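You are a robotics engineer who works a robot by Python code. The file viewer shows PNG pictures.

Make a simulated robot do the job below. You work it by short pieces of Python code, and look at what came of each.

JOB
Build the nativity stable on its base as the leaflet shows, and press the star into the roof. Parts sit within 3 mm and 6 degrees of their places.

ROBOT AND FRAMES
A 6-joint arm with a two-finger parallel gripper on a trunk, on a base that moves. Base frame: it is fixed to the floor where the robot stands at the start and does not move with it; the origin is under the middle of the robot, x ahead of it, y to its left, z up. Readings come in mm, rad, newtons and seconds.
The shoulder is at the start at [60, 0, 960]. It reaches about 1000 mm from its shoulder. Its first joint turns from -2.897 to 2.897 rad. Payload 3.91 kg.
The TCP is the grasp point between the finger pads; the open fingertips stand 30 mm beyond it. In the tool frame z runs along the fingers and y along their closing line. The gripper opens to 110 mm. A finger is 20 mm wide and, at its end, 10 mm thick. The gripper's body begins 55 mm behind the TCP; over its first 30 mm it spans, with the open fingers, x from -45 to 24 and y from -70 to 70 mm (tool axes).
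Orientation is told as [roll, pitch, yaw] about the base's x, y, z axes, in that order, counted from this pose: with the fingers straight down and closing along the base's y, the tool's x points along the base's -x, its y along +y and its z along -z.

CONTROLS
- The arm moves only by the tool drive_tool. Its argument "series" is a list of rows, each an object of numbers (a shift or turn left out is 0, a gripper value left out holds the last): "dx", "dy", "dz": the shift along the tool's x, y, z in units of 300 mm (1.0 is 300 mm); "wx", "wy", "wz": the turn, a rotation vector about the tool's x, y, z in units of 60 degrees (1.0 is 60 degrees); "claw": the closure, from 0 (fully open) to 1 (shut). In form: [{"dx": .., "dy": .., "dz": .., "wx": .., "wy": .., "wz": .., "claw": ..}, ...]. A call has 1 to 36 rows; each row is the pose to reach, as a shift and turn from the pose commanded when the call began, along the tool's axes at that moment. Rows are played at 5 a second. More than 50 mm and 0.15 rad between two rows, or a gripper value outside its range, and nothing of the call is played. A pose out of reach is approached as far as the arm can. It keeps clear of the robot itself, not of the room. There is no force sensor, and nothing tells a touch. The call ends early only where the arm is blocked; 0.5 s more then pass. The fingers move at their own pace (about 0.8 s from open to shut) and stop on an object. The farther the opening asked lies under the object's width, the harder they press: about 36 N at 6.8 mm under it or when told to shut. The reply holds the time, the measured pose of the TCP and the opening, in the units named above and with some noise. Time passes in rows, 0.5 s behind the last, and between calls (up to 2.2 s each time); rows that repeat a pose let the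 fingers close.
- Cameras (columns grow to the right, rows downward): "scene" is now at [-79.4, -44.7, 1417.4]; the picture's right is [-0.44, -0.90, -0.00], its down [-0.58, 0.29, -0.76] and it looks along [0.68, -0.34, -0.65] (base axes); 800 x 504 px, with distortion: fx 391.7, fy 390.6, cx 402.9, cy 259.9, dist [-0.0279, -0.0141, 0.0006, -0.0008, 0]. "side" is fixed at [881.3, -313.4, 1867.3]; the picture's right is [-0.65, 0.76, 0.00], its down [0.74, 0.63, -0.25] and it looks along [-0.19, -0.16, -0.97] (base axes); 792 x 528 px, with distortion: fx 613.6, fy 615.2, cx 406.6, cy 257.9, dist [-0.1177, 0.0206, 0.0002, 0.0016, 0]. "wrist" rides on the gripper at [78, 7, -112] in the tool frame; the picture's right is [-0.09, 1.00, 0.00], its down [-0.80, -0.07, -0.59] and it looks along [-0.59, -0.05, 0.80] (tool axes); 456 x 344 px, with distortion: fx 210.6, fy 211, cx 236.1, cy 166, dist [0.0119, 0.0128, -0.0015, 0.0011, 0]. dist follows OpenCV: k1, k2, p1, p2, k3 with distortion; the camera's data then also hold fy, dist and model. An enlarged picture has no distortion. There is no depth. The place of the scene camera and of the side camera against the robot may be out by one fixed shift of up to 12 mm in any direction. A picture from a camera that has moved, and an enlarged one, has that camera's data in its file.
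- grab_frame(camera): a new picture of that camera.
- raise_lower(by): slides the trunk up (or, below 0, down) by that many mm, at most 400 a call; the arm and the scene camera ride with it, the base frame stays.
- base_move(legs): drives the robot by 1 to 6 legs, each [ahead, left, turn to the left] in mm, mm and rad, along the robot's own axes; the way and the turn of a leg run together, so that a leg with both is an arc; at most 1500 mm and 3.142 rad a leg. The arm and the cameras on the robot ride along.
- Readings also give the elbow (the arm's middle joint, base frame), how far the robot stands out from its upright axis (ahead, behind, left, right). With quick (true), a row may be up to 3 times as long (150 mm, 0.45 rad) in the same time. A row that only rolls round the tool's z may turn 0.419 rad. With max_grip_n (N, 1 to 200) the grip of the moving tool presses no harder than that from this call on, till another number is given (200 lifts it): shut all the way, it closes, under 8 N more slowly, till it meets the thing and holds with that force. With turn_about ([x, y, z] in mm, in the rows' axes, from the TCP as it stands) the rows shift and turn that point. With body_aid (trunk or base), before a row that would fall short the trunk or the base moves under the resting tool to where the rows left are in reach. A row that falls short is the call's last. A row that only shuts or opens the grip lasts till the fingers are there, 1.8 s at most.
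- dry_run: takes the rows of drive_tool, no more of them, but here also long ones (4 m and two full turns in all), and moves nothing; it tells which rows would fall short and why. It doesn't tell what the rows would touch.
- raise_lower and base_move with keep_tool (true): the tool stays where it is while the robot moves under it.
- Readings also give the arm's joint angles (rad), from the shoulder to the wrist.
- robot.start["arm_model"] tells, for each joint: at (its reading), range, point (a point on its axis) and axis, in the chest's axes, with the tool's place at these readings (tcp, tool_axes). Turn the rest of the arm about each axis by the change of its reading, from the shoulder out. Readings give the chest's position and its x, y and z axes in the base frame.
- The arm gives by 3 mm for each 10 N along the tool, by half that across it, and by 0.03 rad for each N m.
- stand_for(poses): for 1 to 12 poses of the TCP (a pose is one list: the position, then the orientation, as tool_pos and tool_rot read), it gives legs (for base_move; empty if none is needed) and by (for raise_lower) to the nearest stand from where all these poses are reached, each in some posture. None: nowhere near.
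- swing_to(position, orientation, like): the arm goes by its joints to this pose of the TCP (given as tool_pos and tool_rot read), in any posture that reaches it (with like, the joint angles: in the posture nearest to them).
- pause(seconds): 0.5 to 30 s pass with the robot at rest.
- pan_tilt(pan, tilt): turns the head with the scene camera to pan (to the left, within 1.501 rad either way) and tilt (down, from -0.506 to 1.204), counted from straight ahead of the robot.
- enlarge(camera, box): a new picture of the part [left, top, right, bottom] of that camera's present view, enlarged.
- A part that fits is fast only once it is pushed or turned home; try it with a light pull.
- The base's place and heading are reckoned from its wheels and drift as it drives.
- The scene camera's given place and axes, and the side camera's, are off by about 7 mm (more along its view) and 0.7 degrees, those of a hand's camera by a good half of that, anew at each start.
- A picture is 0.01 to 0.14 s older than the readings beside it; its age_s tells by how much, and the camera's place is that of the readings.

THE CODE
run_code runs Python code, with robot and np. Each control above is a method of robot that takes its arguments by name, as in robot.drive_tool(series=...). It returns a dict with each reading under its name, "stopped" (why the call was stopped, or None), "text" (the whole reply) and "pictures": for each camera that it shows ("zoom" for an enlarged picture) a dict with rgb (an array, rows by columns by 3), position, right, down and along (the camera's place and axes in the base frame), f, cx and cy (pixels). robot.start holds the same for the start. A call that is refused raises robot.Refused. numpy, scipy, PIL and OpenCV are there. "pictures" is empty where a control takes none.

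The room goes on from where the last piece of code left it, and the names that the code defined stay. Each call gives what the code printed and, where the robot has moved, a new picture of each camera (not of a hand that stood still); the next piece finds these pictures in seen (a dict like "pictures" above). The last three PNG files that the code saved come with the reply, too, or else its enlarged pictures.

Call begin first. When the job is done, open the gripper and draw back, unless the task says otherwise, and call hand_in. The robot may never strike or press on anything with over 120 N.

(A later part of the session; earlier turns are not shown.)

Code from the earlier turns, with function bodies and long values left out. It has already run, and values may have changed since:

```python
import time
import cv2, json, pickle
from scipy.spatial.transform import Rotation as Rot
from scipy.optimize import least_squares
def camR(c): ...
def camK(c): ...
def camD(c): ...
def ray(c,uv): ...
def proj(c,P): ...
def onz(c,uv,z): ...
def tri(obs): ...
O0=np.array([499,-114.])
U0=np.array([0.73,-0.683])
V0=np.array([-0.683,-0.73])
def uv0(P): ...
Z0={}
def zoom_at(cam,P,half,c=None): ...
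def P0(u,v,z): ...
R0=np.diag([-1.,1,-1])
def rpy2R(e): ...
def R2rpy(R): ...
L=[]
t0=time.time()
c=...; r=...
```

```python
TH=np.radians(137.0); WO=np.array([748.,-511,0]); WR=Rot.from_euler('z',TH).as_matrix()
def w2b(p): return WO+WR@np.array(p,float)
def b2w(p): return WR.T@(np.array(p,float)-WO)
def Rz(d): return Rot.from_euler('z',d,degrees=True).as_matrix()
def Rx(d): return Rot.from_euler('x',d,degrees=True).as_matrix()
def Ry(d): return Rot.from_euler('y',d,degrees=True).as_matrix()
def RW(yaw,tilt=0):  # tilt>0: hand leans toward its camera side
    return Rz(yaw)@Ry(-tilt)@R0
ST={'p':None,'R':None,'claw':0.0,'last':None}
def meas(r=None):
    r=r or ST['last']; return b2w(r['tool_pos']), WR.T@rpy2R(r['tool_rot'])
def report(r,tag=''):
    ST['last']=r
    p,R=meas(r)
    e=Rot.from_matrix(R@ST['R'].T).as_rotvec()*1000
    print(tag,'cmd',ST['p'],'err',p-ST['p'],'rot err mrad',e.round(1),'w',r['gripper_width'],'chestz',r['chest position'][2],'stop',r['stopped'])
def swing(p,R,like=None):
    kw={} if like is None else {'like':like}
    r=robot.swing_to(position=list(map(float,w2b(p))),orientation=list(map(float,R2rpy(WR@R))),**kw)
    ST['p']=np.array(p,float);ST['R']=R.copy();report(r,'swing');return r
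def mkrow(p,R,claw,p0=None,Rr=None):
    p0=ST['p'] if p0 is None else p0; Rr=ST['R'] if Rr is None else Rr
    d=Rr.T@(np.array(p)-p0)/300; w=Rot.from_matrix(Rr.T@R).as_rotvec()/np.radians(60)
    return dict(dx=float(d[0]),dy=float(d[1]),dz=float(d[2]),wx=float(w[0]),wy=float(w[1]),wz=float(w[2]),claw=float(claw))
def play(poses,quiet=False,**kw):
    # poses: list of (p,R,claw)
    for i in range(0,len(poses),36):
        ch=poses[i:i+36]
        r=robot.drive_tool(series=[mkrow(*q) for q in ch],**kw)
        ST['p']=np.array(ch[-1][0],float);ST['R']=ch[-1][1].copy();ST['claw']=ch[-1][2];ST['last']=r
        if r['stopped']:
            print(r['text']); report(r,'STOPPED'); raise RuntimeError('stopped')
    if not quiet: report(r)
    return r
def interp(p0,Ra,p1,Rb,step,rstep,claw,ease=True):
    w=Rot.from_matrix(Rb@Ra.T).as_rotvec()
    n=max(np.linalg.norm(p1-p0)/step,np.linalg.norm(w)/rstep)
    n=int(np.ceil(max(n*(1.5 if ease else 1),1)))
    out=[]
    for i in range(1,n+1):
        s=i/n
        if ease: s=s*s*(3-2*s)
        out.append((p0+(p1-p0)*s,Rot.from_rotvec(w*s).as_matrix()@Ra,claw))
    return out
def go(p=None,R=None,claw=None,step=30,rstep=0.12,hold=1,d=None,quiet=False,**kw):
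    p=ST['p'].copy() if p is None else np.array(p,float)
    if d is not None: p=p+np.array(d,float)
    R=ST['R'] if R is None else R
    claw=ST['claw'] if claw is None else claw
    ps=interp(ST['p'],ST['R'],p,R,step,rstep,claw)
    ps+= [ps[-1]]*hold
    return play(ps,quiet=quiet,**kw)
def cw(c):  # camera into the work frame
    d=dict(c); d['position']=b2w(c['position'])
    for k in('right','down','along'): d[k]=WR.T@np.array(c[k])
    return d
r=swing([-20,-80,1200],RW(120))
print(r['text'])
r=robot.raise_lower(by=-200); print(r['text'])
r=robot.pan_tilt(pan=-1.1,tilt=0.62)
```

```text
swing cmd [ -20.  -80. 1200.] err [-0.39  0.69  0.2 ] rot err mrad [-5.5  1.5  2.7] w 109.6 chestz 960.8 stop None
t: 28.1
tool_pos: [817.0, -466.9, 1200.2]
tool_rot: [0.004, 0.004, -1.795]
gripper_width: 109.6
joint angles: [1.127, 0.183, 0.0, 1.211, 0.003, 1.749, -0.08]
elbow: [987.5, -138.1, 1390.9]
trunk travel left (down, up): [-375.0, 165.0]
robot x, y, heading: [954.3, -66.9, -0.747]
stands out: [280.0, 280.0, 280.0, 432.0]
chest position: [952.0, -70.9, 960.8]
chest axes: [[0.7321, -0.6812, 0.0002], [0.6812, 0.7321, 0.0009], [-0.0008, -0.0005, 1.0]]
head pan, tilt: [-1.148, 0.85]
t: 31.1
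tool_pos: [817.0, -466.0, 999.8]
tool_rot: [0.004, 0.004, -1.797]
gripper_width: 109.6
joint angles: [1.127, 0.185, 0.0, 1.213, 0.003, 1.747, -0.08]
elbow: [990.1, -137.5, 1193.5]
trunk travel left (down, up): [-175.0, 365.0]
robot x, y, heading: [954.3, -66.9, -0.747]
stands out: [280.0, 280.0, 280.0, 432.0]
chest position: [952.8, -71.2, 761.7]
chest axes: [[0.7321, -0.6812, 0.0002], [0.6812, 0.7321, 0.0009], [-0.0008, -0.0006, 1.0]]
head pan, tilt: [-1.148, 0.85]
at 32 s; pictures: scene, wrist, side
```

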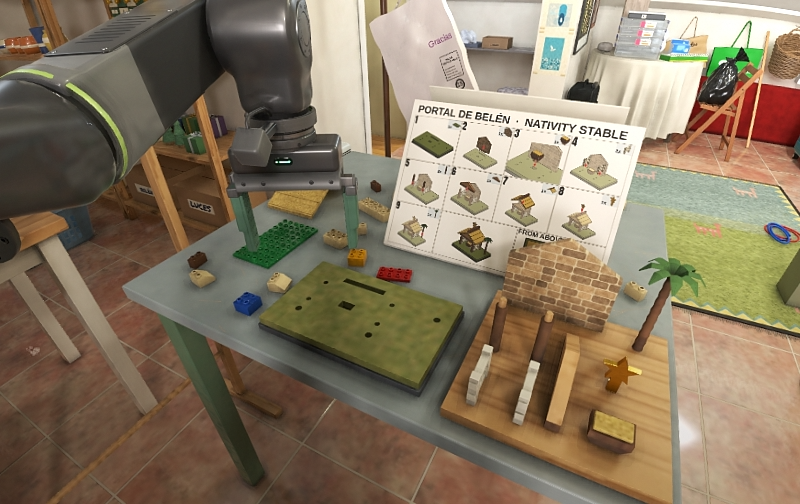

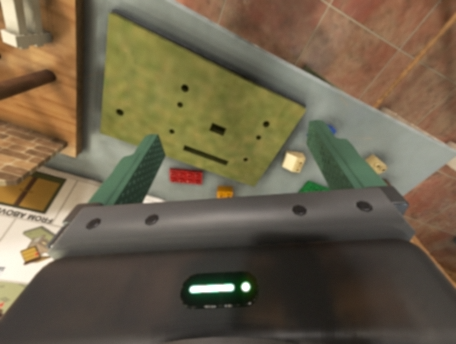

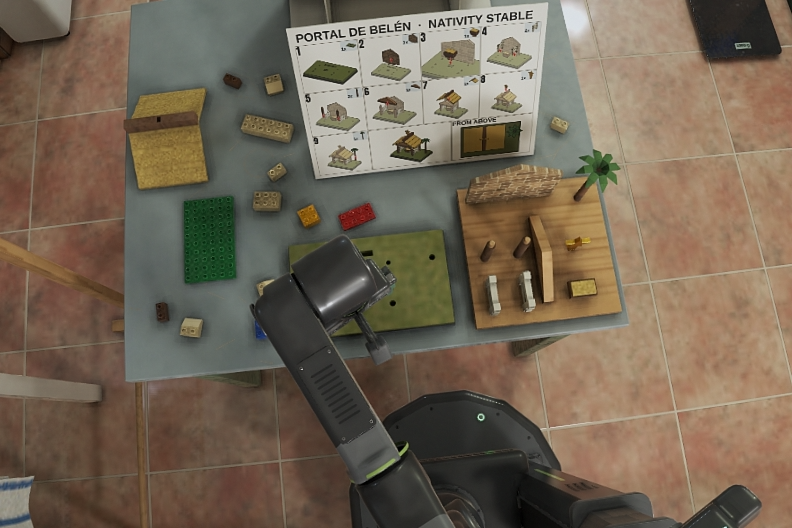

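```python
ST['p'][2]-=200
def grab(cam): return cw(robot.grab_frame(camera=cam)['pictures'][cam])
SZ={'wrist':(456,344),'scene':(800,504),'side':(792,528)}
def zbox(cam,u,v,z):
    W,H=SZ[cam]; hw=W/z/2; hh=H/z/2
    u=min(max(u,hw),W-hw); v=min(max(v,hh),H-hh)
    return cw(robot.enlarge(camera=cam,box=[int(round(u-hw)),int(round(v-hh)),int(round(u+hw)),int(round(v+hh))])['pictures']['zoom'])
def blob(z,uv,maxd=70):
    im=z['rgb'].astype(np.float32); g=cv2.GaussianBlur(im[...,1],(0,0),1.0)
    H,W=g.shape
    x0,y0=int(round(uv[0])),int(round(uv[1]))
    sub=g[max(0,y0-80):y0+80,max(0,x0-80):x0+80]
    if sub.size==0: return None
    bg=np.median(sub); lo=np.percentile(sub,0.3)
    if lo>0.55*bg: return None
    m=(g<0.62*bg).astype(np.uint8)
    cs,_=cv2.findContours(m,cv2.RETR_EXTERNAL,cv2.CHAIN_APPROX_NONE)
    best=None
    for cc in cs:
        if len(cc)<25: continue
        e=cv2.fitEllipse(cc); A=cv2.contourArea(cc); Ae=np.pi*e[1][0]*e[1][1]/4
        if abs(A/Ae-1)>0.05 or e[1][1]>120: continue
        if cc[:,0,0].min()<2 or cc[:,0,1].min()<2 or cc[:,0,0].max()>W-3 or cc[:,0,1].max()>H-3: continue
        dd=np.hypot(e[0][0]-uv[0],e[0][1]-uv[1])
        if dd<maxd and (best is None or dd<best[0]): best=(dd,e,cc[:,0,:].astype(float))
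    return best
c=grab('wrist')
HN=['postL','fLf','fLb','postR','fRf','fRb','palm']
px=[(266,124),(259,137),(245,159),(185,88),(180,104),(171,131),(120,112)]
H0={n:onz(c,p,790) for n,p in zip(HN,px)}
print(H0)
CAL=[]
def calshot():
    c=grab('wrist'); out={'meas':meas(),'cmd':(ST['p'].copy(),ST['R'].copy()),'cam':{k:v for k,v in c.items() if k!='rgb'},'obs':{}}
    for n in HN:
        u,v=proj(c,H0[n])[0]
        if not(15<u<441 and 12<v<200): continue
        z=zbox('wrist',u,v,6); b=blob(z,proj(z,H0[n])[0])
        if b: out['obs'][n]=({k:v for k,v in z.items() if k!='rgb'},b[1],b[2])
    CAL.append(out); print({n:np.round(onz(o[0],o[1][0],790)[:2],1).tolist() for n,o in out['obs'].items()})
calshot()
go([-20,-10,930],RW(90),hold=3); calshot()
go([-20,20,860],RW(90),hold=3); calshot()
```

```text
{'postL': array([-96.53, -34.86, 790.  ]), 'fLf': array([-97.63,  -8.76, 790.  ]), 'fLb': array([-96.08,  42.43, 790.  ]), 'postR': array([ 41.85, -34.36, 790.  ]), 'fRf': array([ 41.92,  -7.67, 790.  ]), 'fRb': array([ 42.85,  43.87, 790.  ]), 'palm': array([124.53,  45.41, 790.  ])}
{'postL': [-96.6, -35.0], 'fLf': [-96.9, -7.6], 'fLb': [-97.2, 42.9], 'postR': [42.0, -34.2], 'fRf': [41.9, -6.7], 'fRb': [41.6, 43.8], 'palm': [124.9, 45.6]}
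 cmd [-20. -10. 930.] err [-1.01 -0.02 -0.7 ] rot err mrad [-6.   2.   0.3] w 109.6 chestz 761.7 stop None
{'postL': [-95.4, -40.7], 'fLf': [-95.6, -12.9], 'fLb': [-96.1, 38.3], 'postR': [45.1, -39.8], 'fRf': [45.0, -12.1], 'fRb': [44.8, 39.2], 'palm': [129.1, 40.9]}
 cmd [-20.  20. 860.] err [-0.04 -0.13  0.8 ] rot err mrad [-6.   2.   1.3] w 109.6 chestz 761.7 stop None
{'fLf': [-95.9, -13.1], 'fRf': [47.1, -12.1], 'fRb': [46.8, 39.9], 'palm': [132.7, 41.6]}
at 36 s; pictures: scene, wrist, side, 078_zoom.png, 079_zoom.png, 080_zoom.png
```

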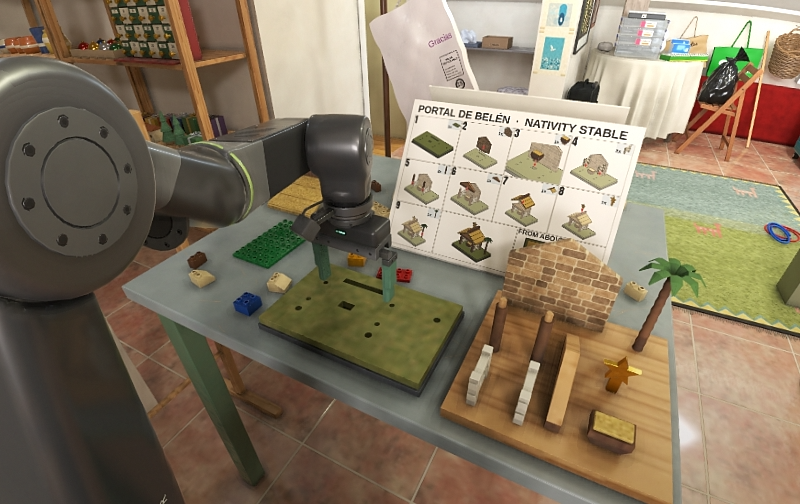

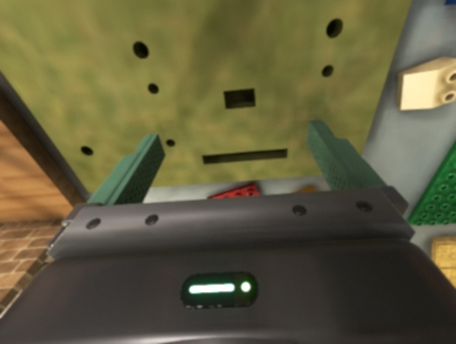

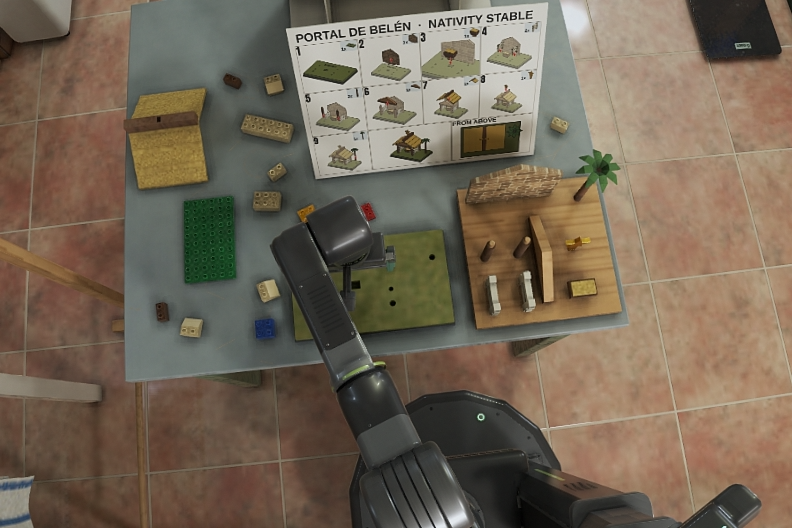

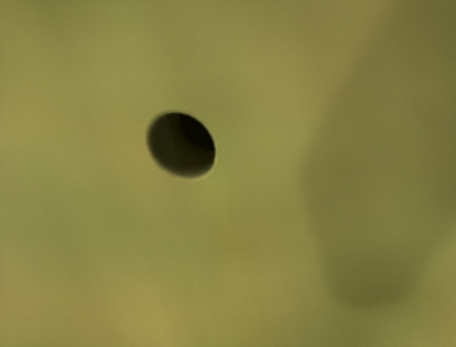

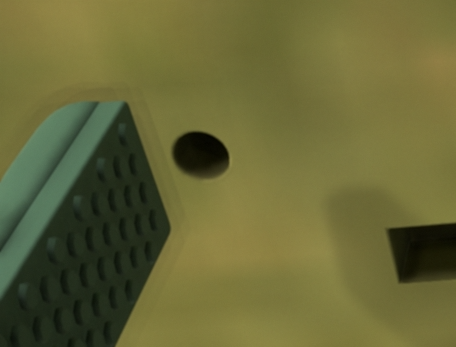

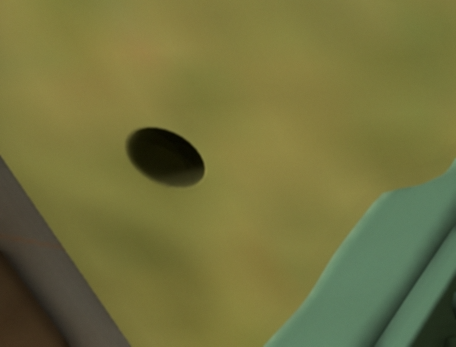

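```python
H0={n:np.array([*p,797.]) for n,p in zip(HN,[(-95,-38),(-95,-11),(-95,40),(43,-37),(43,-10),(43,41),(127,42)])}
def calshot():
    c=grab('wrist'); out={'meas':meas(),'cmd':(ST['p'].copy(),ST['R'].copy()),'cam':{k:v for k,v in c.items() if k!='rgb'},'obs':{}}
    for n in HN:
        u,v=proj(c,H0[n])[0]
        if not(15<u<441 and 12<v<195): continue
        z=zbox('wrist',u,v,6); b=blob(z,proj(z,H0[n])[0],90)
        if b: out['obs'][n]=({k:v for k,v in z.items() if k!='rgb'},b[1],b[2])
    CAL.append(out); print({n:np.round(onz(o[0],o[1][0],797)[:2],1).tolist() for n,o in out['obs'].items()})
for p,R in [([-25,10,900],RW(135)),([-30,0,900],RW(180)),([-60,0,865],RW(180)),([-25,0,950],RW(180,-10)),([-25,10,900],RW(45)),([20,0,900],RW(0)),([20,0,865],RW(0)),([-25,-30,900],RW(90,20)),([-25,30,920],RW(90,-15)),([-25,25,890],RW(90))]:
    go(p,R,hold=3); calshot()
```

```text
cmd [-25.  10. 900.] err [-0.52 -1.4  -2.1 ] rot err mrad [-2.8  0.  -3.1] w 109.6 chestz 761.7 stop None
{'postL': [-96.1, -40.9], 'fLf': [-96.4, -13.9], 'fLb': [-96.9, 36.1], 'fRf': [40.3, -12.9], 'fRb': [40.0, 36.8], 'palm': [122.0, 38.4]}
 cmd [-30.   0. 900.] err [ 0.65  0.25 -1.3 ] rot err mrad [-3.  -2.   4.5] w 109.6 chestz 761.7 stop None
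{'postL': [-98.5, -42.4], 'fLf': [-98.8, -15.4], 'fLb': [-99.2, 34.5], 'fRf': [37.9, -14.4], 'fRb': [37.6, 35.2]}
 cmd [-60.   0. 865.] err [ 0.39  1.02 -0.8 ] rot err mrad [-3.  -2.   4.5] w 109.6 chestz 761.7 stop None
{'postL': [-98.7, -40.5], 'fLf': [-99.1, -13.3], 'fLb': [-99.5, 36.7]}
 cmd [-25.   0. 950.] err [ 0.13  1.01 -0.8 ] rot err mrad [1.  2.5 3.7] w 109.6 chestz 761.7 stop None
Traceback (most recent call last):
  File "code12", line 12, in <module>
    go(p,R,hold=3); calshot()
                    ~~~~~~~^^
  File "code12", line 8, in calshot
    z=zbox('wrist',u,v,6); b=blob(z,proj(z,H0[n])[0],90)
                             ~~~~^^^^^^^^^^^^^^^^^^^^^^^
  File "code11", line 23, in blob
    if abs(A/Ae-1)>0.05 or e[1][1]>120: continue
           ~^~~
ZeroDivisionError: float division by zero
at 45 s; pictures: scene, wrist, side, 100_zoom.png, 101_zoom.png, 104_zoom.png
```

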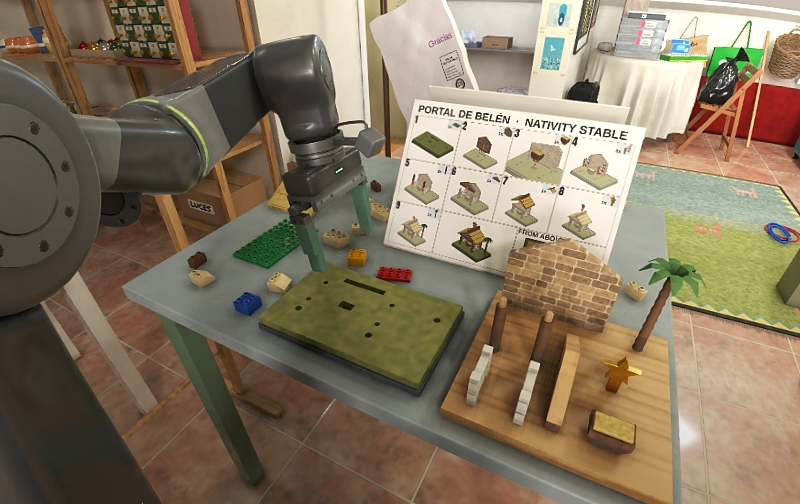

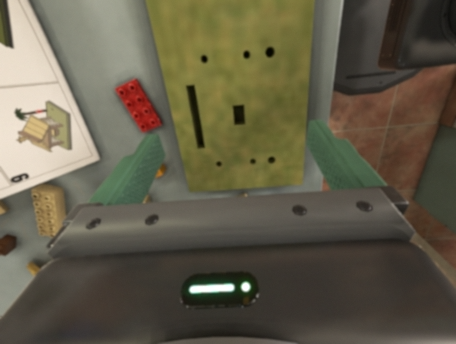

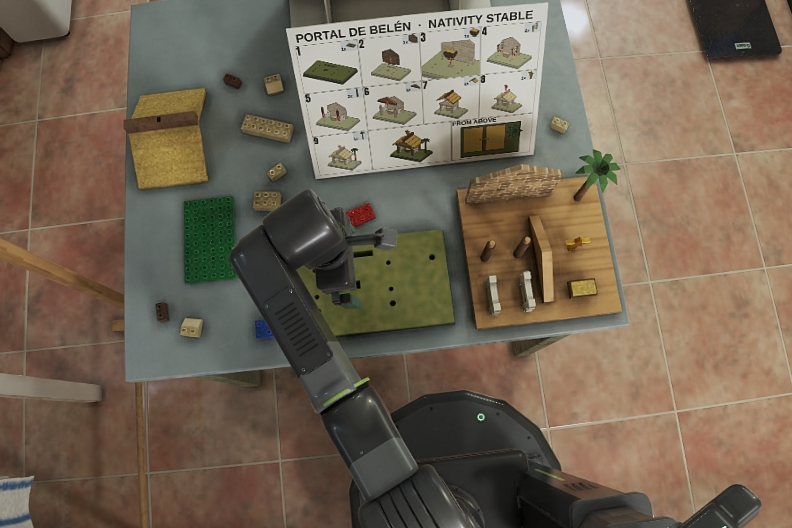

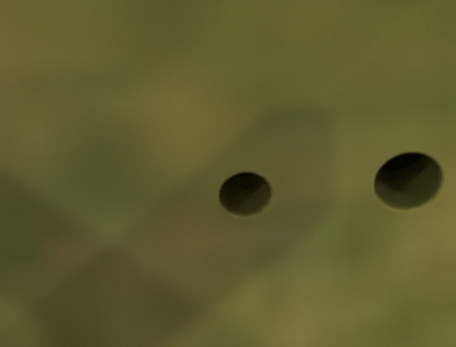

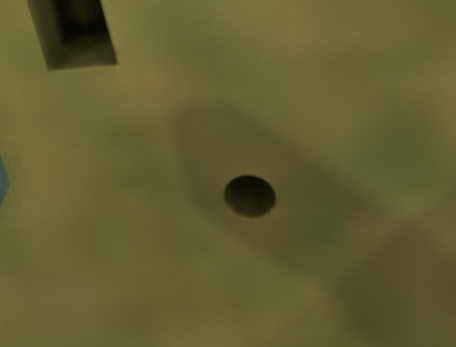

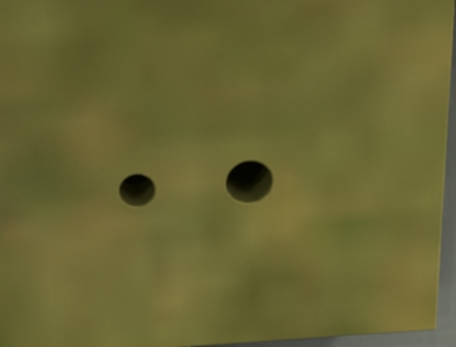

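```python
def blob(z,uv,maxd=70):
    im=z['rgb'].astype(np.float32); g=cv2.GaussianBlur(im[...,1],(0,0),1.0)
    H,W=g.shape
    x0,y0=int(round(uv[0])),int(round(uv[1]))
    sub=g[max(0,y0-80):max(0,y0+80),max(0,x0-80):max(0,x0+80)]
    if sub.size==0: return None
    bg=np.median(sub); lo=np.percentile(sub,0.3)
    if lo>0.55*bg: return None
    m=(g<0.68*bg).astype(np.uint8)
    cs,_=cv2.findContours(m,cv2.RETR_EXTERNAL,cv2.CHAIN_APPROX_NONE)
    best=None
    for cc in cs:
        if len(cc)<25: continue
        e=cv2.fitEllipse(cc); A=cv2.contourArea(cc); Ae=np.pi*e[1][0]*e[1][1]/4
        if Ae<30 or abs(A/Ae-1)>0.05 or e[1][1]>120: continue
        if cc[:,0,0].min()<2 or cc[:,0,1].min()<2 or cc[:,0,0].max()>W-3 or cc[:,0,1].max()>H-3: continue
        dd=np.hypot(e[0][0]-uv[0],e[0][1]-uv[1])
        if dd<maxd and (best is None or dd<best[0]): best=(dd,e,cc[:,0,:].astype(float))
    return best
calshot()
for p,R in [([-25,10,900],RW(90)),([-25,10,900],RW(45)),([20,0,900],RW(0)),([20,0,865],RW(0)),([-25,-30,900],RW(90,20)),([-25,30,920],RW(90,-15)),([-25,25,890],RW(90))]:
    go(p,R,hold=3); calshot()
```

```text
{'postL': [-97.6, -42.7], 'fLf': [-97.9, -15.9], 'fLb': [-98.3, 33.6], 'postR': [38.1, -41.7], 'fRf': [37.9, -15.0], 'fRb': [37.6, 34.3]}
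 cmd [-25.  10. 900.] err [0.78 1.46 1.  ] rot err mrad [-1.  -3.   0.3] w 109.6 chestz 761.7 stop None
{'postL': [-93.4, -41.1], 'fLf': [-93.6, -14.1], 'fLb': [-93.9, 35.8], 'postR': [43.6, -40.1], 'fRf': [43.5, -13.1], 'fRb': [43.2, 36.8], 'palm': [125.6, 38.6]}
 cmd [-25.  10. 900.] err [0.34 1.19 1.  ] rot err mrad [-1.4  1.4  4.7] w 109.6 chestz 761.7 stop None
{'fLf': [-91.7, -17.4], 'fLb': [-92.1, 32.3], 'postR': [45.3, -43.2], 'fRf': [45.1, -16.3], 'fRb': [44.8, 33.4]}
 cmd [ 20.   0. 900.] err [ 0.04  0.5  -1.  ] rot err mrad [-4.   1.   2.9] w 109.6 chestz 761.7 stop None
{'postR': [44.1, -46.0], 'fRf': [43.9, -19.0], 'fRb': [43.6, 30.9], 'palm': [125.7, 32.6]}
 cmd [ 20.   0. 865.] err [ 0.69 -1.22 -0.1 ] rot err mrad [-4.   1.   2.9] w 109.6 chestz 761.7 stop None
{'postR': [43.7, -46.6], 'fRf': [43.5, -19.5], 'fRb': [43.2, 30.6]}
 cmd [-25. -30. 900.] err [0.36 1.   0.4 ] rot err mrad [-3.1 -4.7 -3.4] w 109.6 chestz 761.7 stop None
{'postL': [-94.7, -37.7], 'fLf': [-94.9, -10.3], 'fLb': [-95.3, 40.5], 'postR': [44.6, -36.5], 'fRf': [44.5, -9.0], 'fRb': [44.2, 41.8], 'palm': [127.9, 43.8]}
 cmd [-25.  30. 920.] err [1.52 0.61 1.6 ] rot err mrad [-0.2  1.   1. ] w 109.6 chestz 761.4 stop None
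{'postL': [-92.8, -43.8], 'fLf': [-93.0, -17.0], 'fLb': [-93.4, 32.6], 'postR': [43.4, -42.9], 'fRf': [43.2, -16.1], 'fRb': [43.0, 33.5], 'palm': [124.6, 35.1]}
 cmd [-25.  25. 890.] err [ 1.02 -0.6   0.7 ] rot err mrad [ 0.  -4.   2.3] w 109.6 chestz 761.4 stop None
{'postL': [-93.8, -42.0], 'fLf': [-94.1, -15.0], 'fLb': [-94.5, 34.7], 'postR': [42.6, -40.9], 'fRf': [42.5, -14.0], 'fRb': [42.1, 35.7], 'palm': [124.0, 37.5]}
at 65 s; pictures: scene, wrist, side, 164_zoom.png, 165_zoom.png, 166_zoom.png
```

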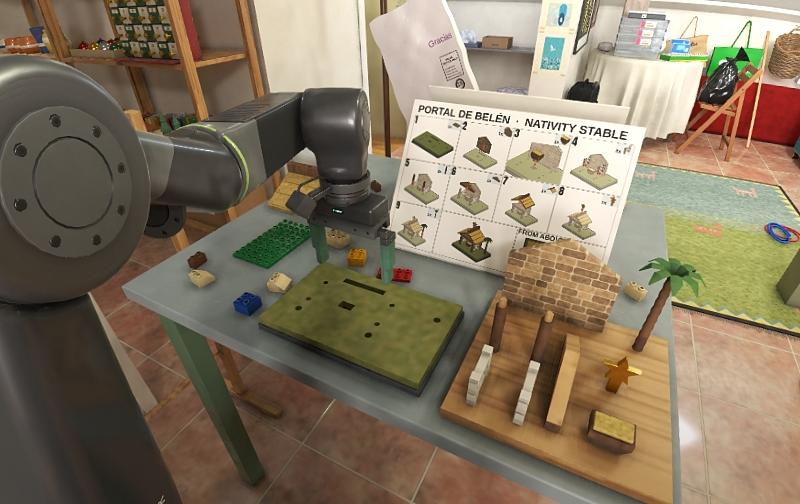

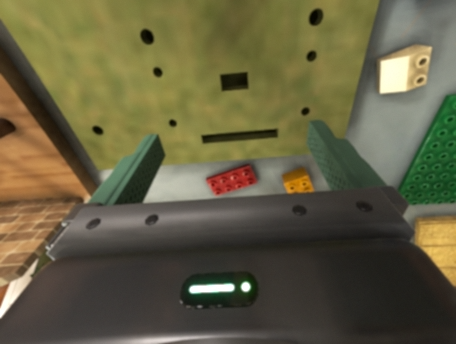

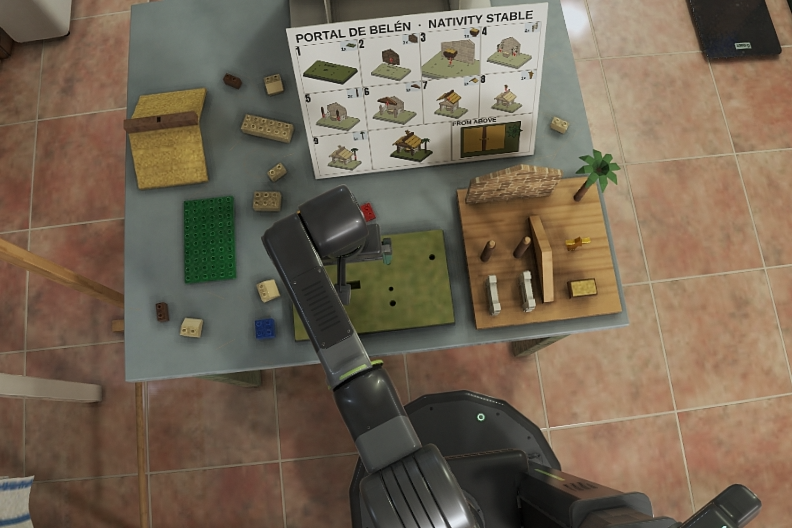

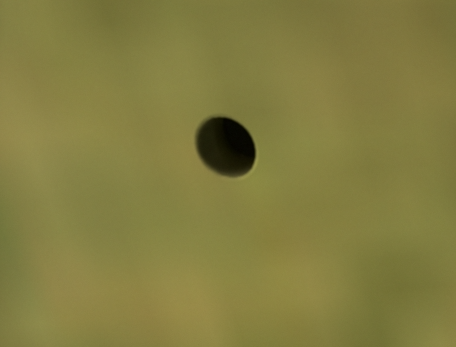

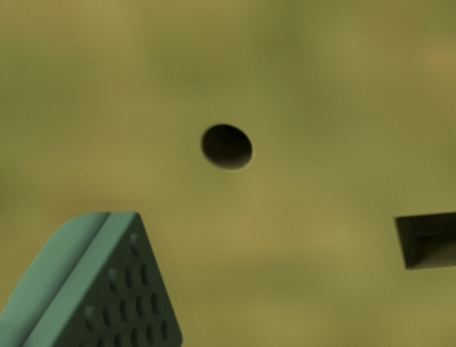

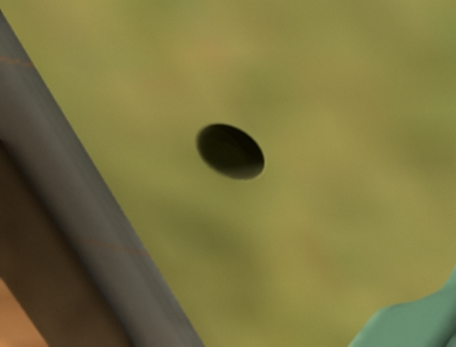

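```python
HE=[]
for o in CAL[1:]:
    p,R=o['meas']; c=o['cam']
    HE.append(np.r_[R.T@(c['position']-p),Rot.from_matrix(R.T@camR(c).T).as_rotvec()*1000])
print(np.array(HE))
he0=np.mean(HE,0); he0[3:]/=1000
VW=CAL[1:]
def campose(p,R,he):
    return p+R@he[:3], (R@Rot.from_rotvec(he[3:6]).as_matrix()).T
def nrm(z,uv): return np.array([(uv[0]-z['cx'])/z['f'],(uv[1]-z['cy'])/z['f']])
def fit(src='meas',sp=0.7,sr=2.0,ff=False):
    def un(x):
        he=he0+np.r_[x[:3],x[3:6]/1000]; Hs={n:np.r_[x[6+2*i:8+2*i],x[20]] for i,n in enumerate(HN)}
        return he,Hs,x[21],x[22:].reshape(-1,6)
    def res(x):
        he,Hs,fs,dv=un(x); rr=[]
        for o,d in zip(VW,dv):
            p,R=o[src] if src!='avg' else ((o['meas'][0]+o['cmd'][0])/2,Rot.from_matrix([o['meas'][1],o['cmd'][1]]).mean().as_matrix())
            C,Rc=campose(p+d[:3],Rot.from_rotvec(d[3:]/1000).as_matrix()@R,he)
            for n,(z,e,cc) in o['obs'].items():
                q=Rc@(Hs[n]-C); rr+=list((q[:2]/q[2]*(1+fs/1000)-nrm(z,e[0]))*1270/0.7)
        rr+=list((dv/np.array([sp]*3+[sr]*3)).ravel()); rr.append(fs/(20 if ff else 0.01))
        return np.array(rr)
    x0=np.r_[np.zeros(6),np.array([H0[n][:2] for n in HN]).ravel(),797,0,np.zeros(6*len(VW))]
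    s=least_squares(res,x0,loss='soft_l1'); he,Hs,fs,dv=un(s.x)
    nobs=2*sum(len(o['obs']) for o in VW)
    cov=np.linalg.inv(s.jac.T@s.jac)
    print(src,'cost',s.cost,'pix rms',np.sqrt(np.mean(s.fun[:nobs]**2))*0.7,'dhe',s.x[:6],'sd',np.sqrt(np.diag(cov))[:6],'fs',fs,'z sd',np.sqrt(cov[20,20]))
    print({n:h.round(2).tolist() for n,h in Hs.items()}); print(dv.std(0),dv.mean(0))
    return he,Hs,dv
a=fit('meas');print(a[2]);b=fit('cmd');print(b[2]);c_=fit('avg');d_=fit('meas',ff=True)
```

```text
[[  79.68    6.97 -112.21 -481.7  -525.52 1597.55]
 [  78.47    6.93 -110.42 -480.21 -525.52 1597.91]
 [  77.45    6.98 -112.43 -481.98 -527.22 1597.82]
 [  77.07    7.61 -111.62 -482.53 -525.69 1598.67]
 [  77.14    5.77 -111.13 -480.23 -526.25 1598.77]
 [  78.63    8.78 -111.5  -480.27 -527.47 1597.22]
 [  78.27    8.29 -110.75 -478.46 -526.87 1597.14]
 [  79.31    6.84 -109.94 -483.01 -526.23 1596.18]
 [  77.01    7.62 -112.55 -478.8  -526.52 1596.47]
 [  78.5     7.47 -111.15 -481.14 -527.25 1596.63]
 [  78.7     7.98 -113.03 -481.7  -524.56 1597.17]
 [  78.17    8.25 -110.41 -480.82 -526.97 1596.95]
 [  77.86    8.47 -110.53 -483.21 -525.22 1597.64]]
meas cost 12.663111693489677 pix rms 0.14973872476034555 dhe [-0.09  1.73 -0.77  0.76  1.38  7.25] sd [0.64 0.58 2.35 2.12 2.59 5.37] fs -9.264614593819427e-06 z sd 1.7323020590155034
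{'postL': [-92.87, -42.23, 805.76], 'fLf': [-92.92, -16.23, 805.76], 'fLb': [-92.99, 31.75, 805.76], 'postR': [38.78, -42.15, 805.76], 'fRf': [38.78, -16.22, 805.76], 'fRb': [38.81, 31.66, 805.76], 'palm': [117.63, 32.73, 805.76]}
[0.47 0.42 0.66 0.31 0.39 0.62] [ 0.01  0.03 -0.01 -0.11  0.05 -0.02]
[[ 0.6   0.   -0.07 -0.17 -0.53  0.69]
 [ 0.08 -0.27 -0.25 -0.19  0.14  0.35]
 [-0.    1.12  1.28  0.29  0.32 -0.62]
 [-0.89 -0.14  0.73 -0.17  0.46 -1.02]
 [ 0.14  0.11  0.38 -0.41  0.02 -1.04]
 [ 1.08 -0.17  0.18 -0.14 -0.65  0.12]
 [-0.02 -0.6  -0.88 -0.42 -0.13  0.15]
 [-0.07 -0.47 -0.85 -0.21  0.27  0.22]
 [ 0.31 -0.21  0.55 -0.51 -0.11  0.36]
 [-0.07  0.37  0.19 -0.24  0.01  0.67]
 [-0.2   0.01 -0.44 -0.19 -0.24 -0.24]
 [-0.54  0.26 -1.13  0.47  0.18  0.79]
 [-0.21  0.37  0.12  0.47  0.87 -0.74]]
cmd cost 22.42844187320363 pix rms 0.19711243507941903 dhe [ 0.11  1.29 -1.16  1.53  4.74 -2.64] sd [0.67 0.64 2.55 2.3  2.87 5.69] fs -1.8532080614101594e-05 z sd 2.0172275838585474
{'postL': [-93.3, -43.26, 804.74], 'fLf': [-93.58, -17.09, 804.74], 'fLb': [-94.08, 31.21, 804.74], 'postR': [39.18, -42.07, 804.74], 'fRf': [38.96, -15.96, 804.74], 'fRb': [38.6, 32.27, 804.74], 'palm': [117.96, 34.04, 804.74]}
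[0.42 0.6  0.42 0.9  1.38 2.22] [-0.03 -0.    0.   -0.18  0.3  -0.25]
[[-0.64 -0.74 -0.56 -1.59  2.37 -0.69]
 [-0.4  -0.75  0.34 -1.11  3.03 -0.15]
 [-0.81 -0.59 -0.71 -0.86  2.36 -5.35]
 [-0.49 -0.38 -0.39 -0.81 -0.23  1.37]
 [ 0.26  0.38 -0.36 -0.28 -0.21 -1.05]
 [ 0.38  0.81  0.01  0.87 -0.07  1.83]
 [ 0.43  0.55  0.2   0.74 -1.4  -1.05]
 [-0.35  0.44  0.13  0.52  0.29  2.84]
 [ 0.09  0.19 -0.08 -0.54  0.38  1.52]
 [ 0.3  -0.8   0.14 -1.17 -0.16  1.39]
 [ 0.15  0.22 -0.1  -0.32 -0.   -4.03]
 [ 0.32  0.99  0.62  0.92 -1.03  0.2 ]
 [ 0.35 -0.33  0.81  1.24 -1.45 -0.06]]
avg cost 10.039760146965534 pix rms 0.1660557804903579 dhe [ 0.02  1.46 -1.1   1.04  3.1   2.35] sd [0.63 0.58 2.38 2.13 2.61 5.33] fs -1.2334217625491847e-05 z sd 1.8543905467135255
{'postL': [-93.07, -42.76, 805.33], 'fLf': [-93.24, -16.67, 805.33], 'fLb': [-93.53, 31.49, 805.33], 'postR': [39.03, -42.12, 805.33], 'fRf': [38.92, -16.09, 805.33], 'fRb': [38.75, 31.97, 805.33], 'palm': [117.87, 33.39, 805.33]}
[0.33 0.28 0.26 0.54 0.61 1.23] [ 0.01 -0.    0.   -0.14  0.14 -0.1 ]
meas cost 12.63120697142971 pix rms 0.1493271398597006 dhe [-0.15  1.73 -0.72  0.72  1.3   7.33] sd [0.68 0.58 2.35 2.13 2.61 5.38] fs -0.6891337635850281 z sd 1.733627909926135
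{'postL': [-92.89, -42.22, 805.78], 'fLf': [-92.94, -16.22, 805.78], 'fLb': [-93.02, 31.77, 805.78], 'postR': [38.78, -42.16, 805.78], 'fRf': [38.79, -16.22, 805.78], 'fRb': [38.83, 31.67, 805.78], 'palm': [117.68, 32.73, 805.78]}
[0.46 0.42 0.66 0.31 0.39 0.62] [ 0.02  0.03 -0.01 -0.09  0.05 -0.02]
at 65 s; pictures: none, as the robot has not moved
```

```python
def tool_from_cam(c):
    R=camR(c).T@Rot.from_rotvec(he0[3:]).as_matrix().T
    return c['position']-R@he0[:3],R
for o in VW: o['cp']=tool_from_cam(o['cam'])
e_=fit('cp');print(e_[2]); f_=fit('cp',sp=0.1,sr=0.3); print(f_[2])
for o in VW: print(o['cp'][0]-o['cmd'][0], o['meas'][0]-o['cmd'][0], Rot.from_matrix(o['cp'][1]@o['cmd'][1].T).as_rotvec()*1000)
```

```text
cp cost 12.022781160881575 pix rms 0.14459659764891392 dhe [ 1.16  2.18 -2.9   1.34  1.22  6.38] sd [0.66 0.63 2.44 2.14 2.64 5.56] fs -8.060573809656324e-07 z sd 1.8474071667629628
{'postL': [-94.49, -43.42, 804.21], 'fLf': [-94.56, -16.97, 804.21], 'fLb': [-94.67, 31.83, 804.21], 'postR': [39.46, -43.22, 804.21], 'fRf': [39.44, -16.83, 804.21], 'fRb': [39.42, 31.89, 804.21], 'palm': [119.65, 33.06, 804.21]}
[0.36 0.65 0.61 0.28 0.36 0.58] [-0.   -0.08 -0.06 -0.02  0.02 -0.02]
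[[ 0.05  0.82 -0.45  0.33 -0.4   0.85]
 [-0.71  0.07 -0.02  0.06  0.26  0.81]
 [-0.07 -0.05  0.06 -0.27  0.06  0.14]
 [-0.23 -0.03  0.37  0.06 -0.01  0.02]
 [ 0.1  -1.98  0.07 -0.67 -0.03 -0.44]
 [ 0.38  0.45  0.72  0.31 -0.28  0.24]
 [ 0.1  -0.49 -0.32 -0.27  0.95  0.26]
 [-0.15  0.05  0.33 -0.08  0.27 -0.77]
 [-0.46 -0.49 -0.27 -0.22  0.16 -0.42]
 [ 0.28 -0.01 -0.19 -0.15 -0.1   0.25]
 [ 0.25  0.21 -1.82  0.2  -0.42 -0.92]
 [-0.27  0.49  0.02  0.34  0.22  0.53]
 [ 0.73 -0.09  0.68  0.12 -0.37 -0.8 ]]
cp cost 110.54753753935579 pix rms 0.4176459850181143 dhe [ 1.13  2.74 -2.98  3.52 -0.75  8.34] sd [0.33 0.3  0.82 1.43 1.44 2.52] fs 1.8357369718013448e-05 z sd 0.4978752199893672
{'postL': [-94.6, -43.27, 804.02], 'fLf': [-94.6, -16.81, 804.02], 'fLb': [-94.6, 32.0, 804.02], 'postR': [39.5, -43.4, 804.02], 'fRf': [39.54, -16.98, 804.02], 'fRb': [39.63, 31.82, 804.02], 'palm': [120.12, 32.84, 804.02]}
[0.34 0.6  0.48 0.07 0.08 0.11] [ 0.01 -0.1  -0.09  0.    0.01 -0.01]
[[ 0.    0.74 -0.12  0.1  -0.02  0.17]
 [-0.59  0.06 -0.05  0.03  0.07  0.15]
 [-0.   -0.07  0.06 -0.06 -0.01 -0.01]
 [-0.16 -0.01  0.15 -0.02  0.11  0.05]
 [ 0.06 -1.85 -0.03 -0.07 -0.04  0.01]
 [ 0.33  0.24  0.11  0.13 -0.1   0.03]
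 [ 0.01 -0.49 -0.27 -0.09  0.05  0.01]
 [-0.07  0.09  0.06  0.06  0.06 -0.1 ]
 [-0.41 -0.48 -0.04 -0.08  0.08 -0.06]
 [ 0.17 -0.05  0.03 -0.03 -0.05 -0.  ]
 [ 0.3   0.04 -1.63 -0.   -0.05 -0.13]
 [-0.3   0.55 -0.01  0.11  0.13  0.06]
 [ 0.82 -0.03  0.53 -0.04 -0.1  -0.25]]
[-0.55 -1.53  0.15] [-1.01 -0.02 -0.7 ] [-6.05  2.84  0.42]
[ 0.59 -0.54 -0.22] [-0.04 -0.13  0.8 ] [-7.04  2.06  0.95]
[-0.7  -0.38 -0.94] [-0.52 -1.4  -2.1 ] [-2.1   0.89 -3.72]
[-0.51  0.06 -1.01] [ 0.65  0.25 -1.3 ] [-4.59 -1.49  3.61]
[-0.57  2.89 -1.09] [ 0.39  1.02 -0.8 ] [-2.91 -2.65  3.14]
[ 0.54 -0.08 -0.57] [ 0.13  1.01 -0.8 ] [2.25 2.76 3.59]
[0.26 1.21 0.3 ] [0.78 1.46 1.  ] [-2.31 -5.    0.09]
[ 0.01  0.13 -0.32] [0.34 1.19 1.  ] [0.07 1.04 5.99]
[1.07 0.44 0.11] [ 0.04  0.5  -1.  ] [-5.81  2.26  3.47]
[ 0.44 -1.34 -0.25] [ 0.69 -1.22 -0.1 ] [-4.78  0.31  3.31]
[-0.3  -0.09  1.71] [0.36 1.   0.4 ] [-3.67 -3.76 -2.25]
[0.87 0.41 0.7 ] [1.52 0.61 1.6 ] [0.09 0.32 1.37]
[-0.15 -0.2  -0.09] [ 1.02 -0.6   0.7 ] [ 0.74 -2.06  2.57]
at 65 s; pictures: none, as the robot has not moved
```

```python
H0={n:np.array([*h[:2],800.]) for n,h in a[1].items()}
def calshot():
    c=grab('wrist'); out={'meas':meas(),'cmd':(ST['p'].copy(),ST['R'].copy()),'cam':{k:v for k,v in c.items() if k!='rgb'},'obs':{}}
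    for n in HN:
        u,v=proj(c,H0[n])[0]
        if not(15<u<441 and 12<v<195): continue
        z=zbox('wrist',u,v,6); b=blob(z,proj(z,H0[n])[0],45)
        if b: out['obs'][n]=({k:v for k,v in z.items() if k!='rgb'},b[1],b[2])
    CAL.append(out); print({n:np.round(onz(o[0],o[1][0],805)[:2],1).tolist() for n,o in out['obs'].items()})
for p,R in [([-180,30,930],RW(90)),([-200,40,1020],RW(90)),([-25,0,1100],RW(90)),([-25,60,1100],RW(90,-10)),([190,30,1020],RW(90)),([100,-20,1020],RW(160,10)),([-25,-120,1000],RW(90,20)),([-25,-80,900],RW(90,35)),([-100,0,950],RW(0,20)),([-25,25,900],RW(90))]:
    go(p,R,hold=3); calshot()
VW=CAL[1:]
for o in VW:
    o['cp']=tool_from_cam(o['cam'])
    o['both']=((o['meas'][0]+o['cp'][0])/2,Rot.from_matrix([o['meas'][1],o['cp'][1]]).mean().as_matrix())
a=fit('meas',0.6,1.0);b=fit('cp',0.6,1.0);c_=fit('both',0.45,0.7);d_=fit('cmd',0.6,3);print(c_[2])
```

```text
cmd [-180.   30.  930.] err [-1.85 -0.09 -1.2 ] rot err mrad [ 0.  -4.   2.3] w 109.6 chestz 761.4 stop None
{'postL': [-91.5, -42.1], 'fLf': [-91.6, -16.1], 'fLb': [-91.9, 32.0], 'fRf': [40.6, -15.3], 'fRb': [40.4, 32.8]}
 cmd [-200.   40. 1020.] err [-0.51  0.68  0.6 ] rot err mrad [ 0.  -4.   2.3] w 109.6 chestz 761.4 stop None
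{'fLf': [-90.6, -14.4], 'fLb': [-91.1, 33.7], 'postR': [42.2, -39.3], 'fRf': [42.1, -13.2], 'fRb': [41.7, 35.0], 'palm': [121.2, 36.8]}
 cmd [ -25.    0. 1100.] err [-71.49  16.81 -33.3 ] rot err mrad [10.   4.   1.3] w 109.6 chestz 761.4 stop None
{'postL': [-91.4, -41.6], 'fLf': [-91.6, -15.5], 'fLb': [-92.1, 32.7], 'postR': [40.9, -40.5], 'fRf': [40.7, -14.5], 'fRb': [40.4, 33.6], 'palm': [119.8, 35.3]}
 cmd [ -25.   60. 1100.] err [-71.92 -41.54 -33.1 ] rot err mrad [182.5   4.1   1. ] w 109.6 chestz 761.4 stop None
{'postL': [-89.5, -42.3], 'fLf': [-89.8, -16.3], 'fLb': [-90.2, 31.6], 'postR': [42.3, -41.3], 'fRf': [42.1, -15.3], 'fRb': [41.8, 32.6], 'palm': [121.0, 34.2]}
 cmd [ 190.   30. 1020.] err [-69.09 -26.23 -40.4 ] rot err mrad [173.    4.8  -2.3] w 109.6 chestz 762.0 stop None
{'fLf': [-91.0, -16.5], 'fLb': [-91.5, 31.4], 'fRf': [40.2, -15.5], 'fRb': [39.9, 32.3], 'palm': [118.7, 34.0]}
 cmd [ 100.  -20. 1020.] err [-69.41 -27.91 -48.3 ] rot err mrad [182.6   3.8  -4.4] w 109.6 chestz 762.0 stop None
{'postL': [-94.1, -40.3], 'fLf': [-94.4, -14.1], 'fLb': [-94.8, 34.2], 'postR': [38.3, -39.5], 'fRf': [38.0, -13.4], 'fRb': [37.7, 34.9]}
 cmd [ -25. -120. 1000.] err [-68.72 -23.05 -65.2 ] rot err mrad [180.9   4.4   0.4] w 109.6 chestz 761.4 stop None
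{'postL': [-92.0, -40.4], 'fLf': [-92.2, -14.0], 'fLb': [-92.4, 34.6], 'postR': [41.1, -39.2], 'fRf': [41.1, -12.8], 'palm': [121.2, 37.8]}
 cmd [-25. -80. 900.] err [-69.94  -4.7  -57.6 ] rot err mrad [174.2   7.4  -4.6] w 109.6 chestz 761.4 stop None
{'postL': [-92.6, -43.0], 'fLf': [-92.5, -43.0], 'fLb': [-92.6, 31.1], 'postR': [39.8, -41.2], 'fRf': [39.9, -15.1], 'palm': [120.4, 36.0]}
 cmd [-100.    0.  950.] err [-70.04 -14.72 -42.1 ] rot err mrad [179.7   0.2  -0.1] w 109.6 chestz 761.6 stop None
{'postL': [-95.3, -44.6], 'fLf': [-95.5, -18.7], 'fLb': [-95.9, 29.2], 'postR': [37.0, -44.2], 'fRf': [36.8, -18.2], 'fRb': [36.2, 29.7]}
 cmd [-25.  25. 900.] err [-69.15  -6.15 -37.3 ] rot err mrad [181.    3.7  -2.3] w 109.6 chestz 761.6 stop None
{'postL': [-91.4, -42.1], 'fLf': [-91.6, -15.9], 'fLb': [-92.0, 32.3], 'fRf': [41.0, -14.8], 'fRb': [40.8, 33.5]}
meas cost 121.98320975485663 pix rms 3.272963235017948 dhe [ 0.1   1.39 -0.99 -0.05  3.7   3.68] sd [0.31 0.32 0.96 0.94 1.08 1.26] fs 5.783405873311536e-06 z sd 0.7652121745879114
{'postL': [-92.99, -42.7, 805.22], 'fLf': [-93.11, -16.62, 805.22], 'fLb': [-93.36, 31.5, 805.22], 'postR': [39.14, -42.13, 805.22], 'fRf': [39.05, -16.11, 805.22], 'fRb': [38.88, 31.93, 805.22], 'palm': [117.94, 33.29, 805.22]}
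[0.52 0.42 0.53 0.16 0.24 0.6 ] [ 0.01  0.03 -0.01 -0.02  0.01  0.03]
cp cost 126.17651786198084 pix rms 3.2606820257252016 dhe [ 0.24  1.8  -1.66  0.76  2.9   5.11] sd [0.33 0.34 0.94 0.95 1.1  1.32] fs 7.20095290193396e-06 z sd 0.7283258214049505
{'postL': [-93.74, -42.93, 805.4], 'fLf': [-93.83, -16.79, 805.4], 'fLb': [-94.03, 31.43, 805.4], 'postR': [38.65, -42.51, 805.4], 'fRf': [38.59, -16.44, 805.4], 'fRb': [38.47, 31.7, 805.4], 'palm': [117.7, 32.97, 805.4]}
[0.64 0.58 0.58 0.15 0.24 0.63] [ 0.02 -0.02 -0.05 -0.01  0.   -0.07]
both cost 120.32382462377213 pix rms 3.2660117692316843 dhe [ 0.1   1.58 -1.09  0.41  3.48  4.36] sd [0.26 0.27 0.71 0.8  0.93 0.99] fs 1.1030802160608424e-05 z sd 0.5551784856778914
{'postL': [-93.35, -42.8, 805.11], 'fLf': [-93.46, -16.69, 805.11], 'fLb': [-93.69, 31.47, 805.11], 'postR': [38.89, -42.29, 805.11], 'fRf': [38.81, -16.25, 805.11], 'fRb': [38.66, 31.83, 805.11], 'palm': [117.78, 33.14, 805.11]}
[0.32 0.35 0.4  0.1  0.12 0.4 ] [ 0.02 -0.01 -0.03 -0.01  0.01 -0.02]
cmd cost 2133.527499321765 pix rms 4.31408954935174 dhe [ 0.87  1.43 -8.2  -1.82  1.15  0.64] sd [0.55 0.52 2.59 1.92 2.28 3.5 ] fs 8.15303187059924e-06 z sd 2.4732527914758093
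{'postL': [-92.36, -42.81, 813.65], 'fLf': [-92.55, -16.75, 813.65], 'fLb': [-92.88, 31.32, 813.65], 'postR': [39.53, -42.04, 813.65], 'fRf': [39.45, -16.04, 813.65], 'fRb': [39.23, 31.94, 813.65], 'palm': [118.21, 33.47, 813.65]}
[32.93  4.44 20.44 61.83  7.27  2.42] [-23.31  -0.66 -13.7   31.58   2.24  -0.04]
[[ 0.41  0.54 -0.31  0.09 -0.27  0.58]
 [-0.4  -0.13  0.05  0.   -0.04  0.35]
 [-0.1   0.6   0.64  0.04  0.16 -0.26]
 [-0.65 -0.01  0.59 -0.01  0.15 -0.39]
 [ 0.09 -0.94  0.28 -0.14  0.01 -0.1 ]
 [ 0.57  0.36  0.24  0.1  -0.09  0.11]
 [-0.01 -0.55 -0.56 -0.1   0.05  0.08]
 [-0.13 -0.28 -0.19 -0.07  0.06 -0.16]
 [-0.23 -0.34  0.04 -0.1   0.04  0.  ]
 [-0.07  0.25  0.07 -0.04  0.01  0.14]
 [ 0.07  0.17 -1.08  0.02  0.13 -0.46]
 [-0.36  0.43 -0.6   0.13  0.02  0.54]
 [ 0.18  0.11  0.44  0.05 -0.   -0.71]
 [ 0.21  0.07  0.3   0.02 -0.19 -0.13]
 [-0.09 -0.05 -0.23  0.05  0.24 -1.19]
 [ 0.46 -0.18 -0.02 -0.11 -0.16 -0.02]
 [-0.17  0.09  0.21  0.07  0.04  0.1 ]
 [ 0.61 -0.26  0.22 -0.05 -0.04  0.17]
 [-0.26 -0.2  -0.07 -0.12  0.11 -0.03]
 [-0.09 -0.37 -0.51 -0.26 -0.1   0.11]
 [-0.04  0.05  0.15  0.16 -0.09  0.32]
 [ 0.48  0.29 -0.03  0.02  0.11  0.53]
 [-0.13  0.08 -0.25 -0.02  0.05  0.05]]
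at 95 s; pictures: scene, wrist, side, 247_zoom.png, 248_zoom.png, 249_zoom.png
```

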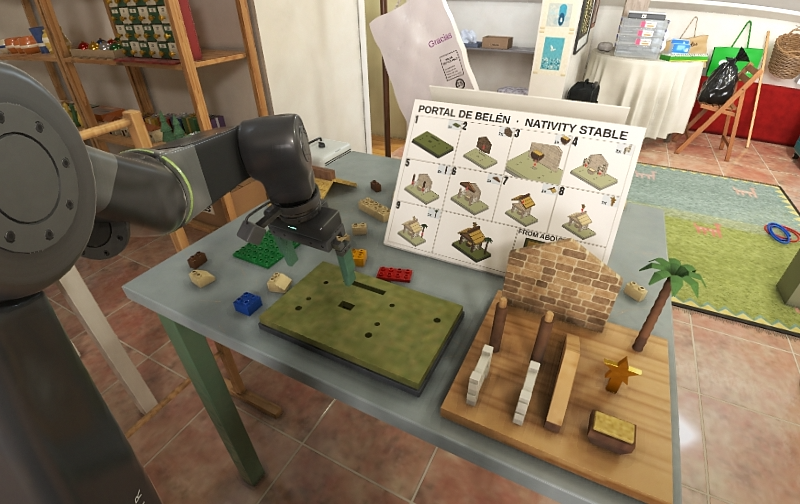

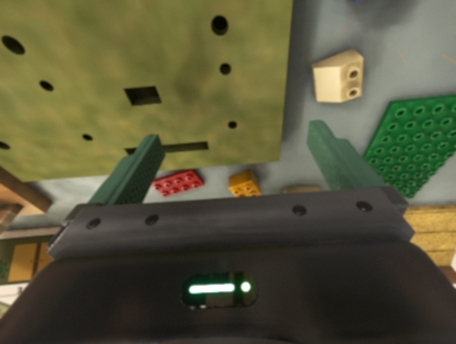

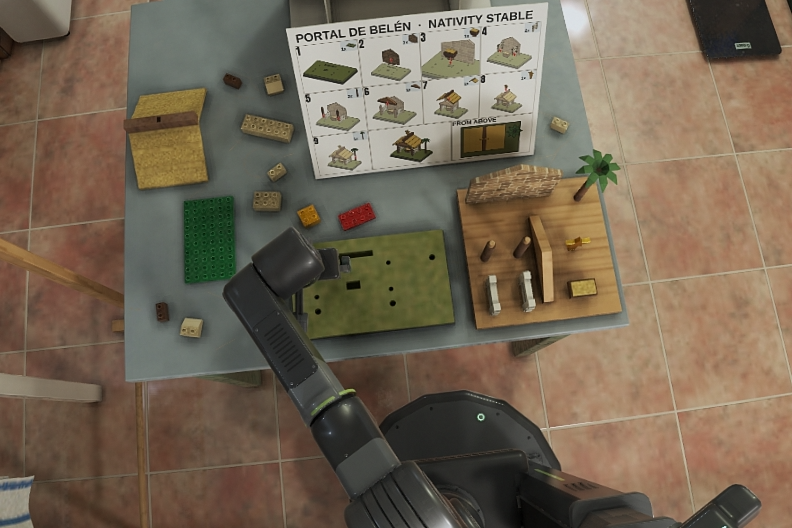

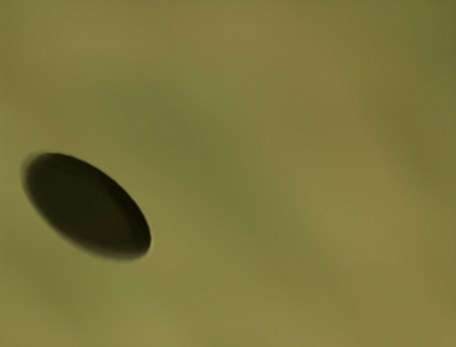

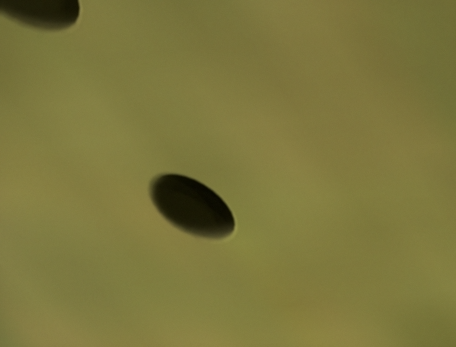

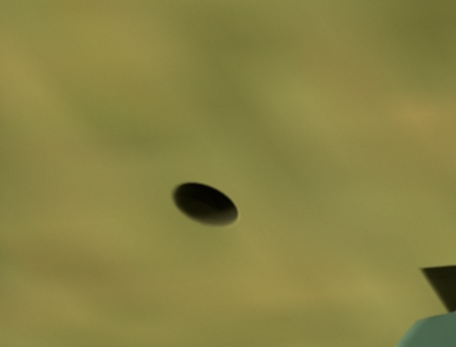

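```python
ST['p'],ST['R']=meas()
r=robot.dry_run(series=[mkrow(ST['p']+[0,0,40],ST['R'],0),mkrow(ST['p']+[0,0,300],ST['R'],0)]); print(r['text'], {k:v for k,v in r.items() if k!='text'})
r=robot.dry_run(series=[mkrow(ST['p']+[0,0,40],ST['R'],0)]); print(r['text'], {k:v for k,v in r.items() if k!='text'})
for o in VW:
    for n in list(o['obs']):
        z,e,cc=o['obs'][n]
        if np.linalg.norm(onz(z,e[0],805)[:2]-c_[1][n][:2])>10: del o['obs'][n]; print('drop',n)
c_=fit('both',0.45,0.7); _=fit('both',0.45,0.7,ff=True)
```

```text
would fall short: row 2 (row 2: joint 5 at its end (1 is at the shoulder); short by 31.0 mm and 0.0 rad; the last pose is in reach with the trunk moved by 50.0 mm; with body_aid the robot looks for a place from which the rows are in reach) {'stopped': None, 'would fall short': 'row 2 (row 2: joint 5 at its end (1 is at the shoulder); short by 31.0 mm and 0.0 rad; the last pose is in reach with the trunk moved by 50.0 mm; with body_aid the robot looks for a place from which the rows are in reach)', 'pictures': {}}
every row is in reach {'stopped': None, 'every row is in reach': '', 'pictures': {}}
drop fLf
both cost 29.486309870012505 pix rms 0.19175495722887118 dhe [ 0.12  1.55 -1.02  0.33  3.6   4.14] sd [0.26 0.27 0.72 0.79 0.93 0.98] fs 9.538965464439362e-06 z sd 0.5645803412552605
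{'postL': [-93.34, -42.82, 805.06], 'fLf': [-93.47, -16.71, 805.06], 'fLb': [-93.69, 31.45, 805.06], 'postR': [38.9, -42.28, 805.06], 'fRf': [38.81, -16.24, 805.06], 'fRb': [38.65, 31.83, 805.06], 'palm': [117.76, 33.17, 805.06]}
[0.32 0.36 0.4  0.1  0.13 0.41] [ 0.01 -0.01 -0.02 -0.01  0.   -0.02]
both cost 29.475760481562702 pix rms 0.19169849047726498 dhe [ 0.14  1.55 -1.04  0.35  3.59  4.14] sd [0.3  0.27 0.74 0.81 0.93 0.98] fs 0.2211622811589917 z sd 0.5661325215486404
{'postL': [-93.34, -42.82, 805.05], 'fLf': [-93.46, -16.71, 805.05], 'fLb': [-93.69, 31.45, 805.05], 'postR': [38.89, -42.28, 805.05], 'fRf': [38.8, -16.24, 805.05], 'fRb': [38.64, 31.84, 805.05], 'palm': [117.75, 33.17, 805.05]}
[0.32 0.36 0.4  0.1  0.13 0.41] [ 0.01 -0.01 -0.02 -0.01  0.   -0.02]
at 95 s; pictures: scene, wrist, side
```

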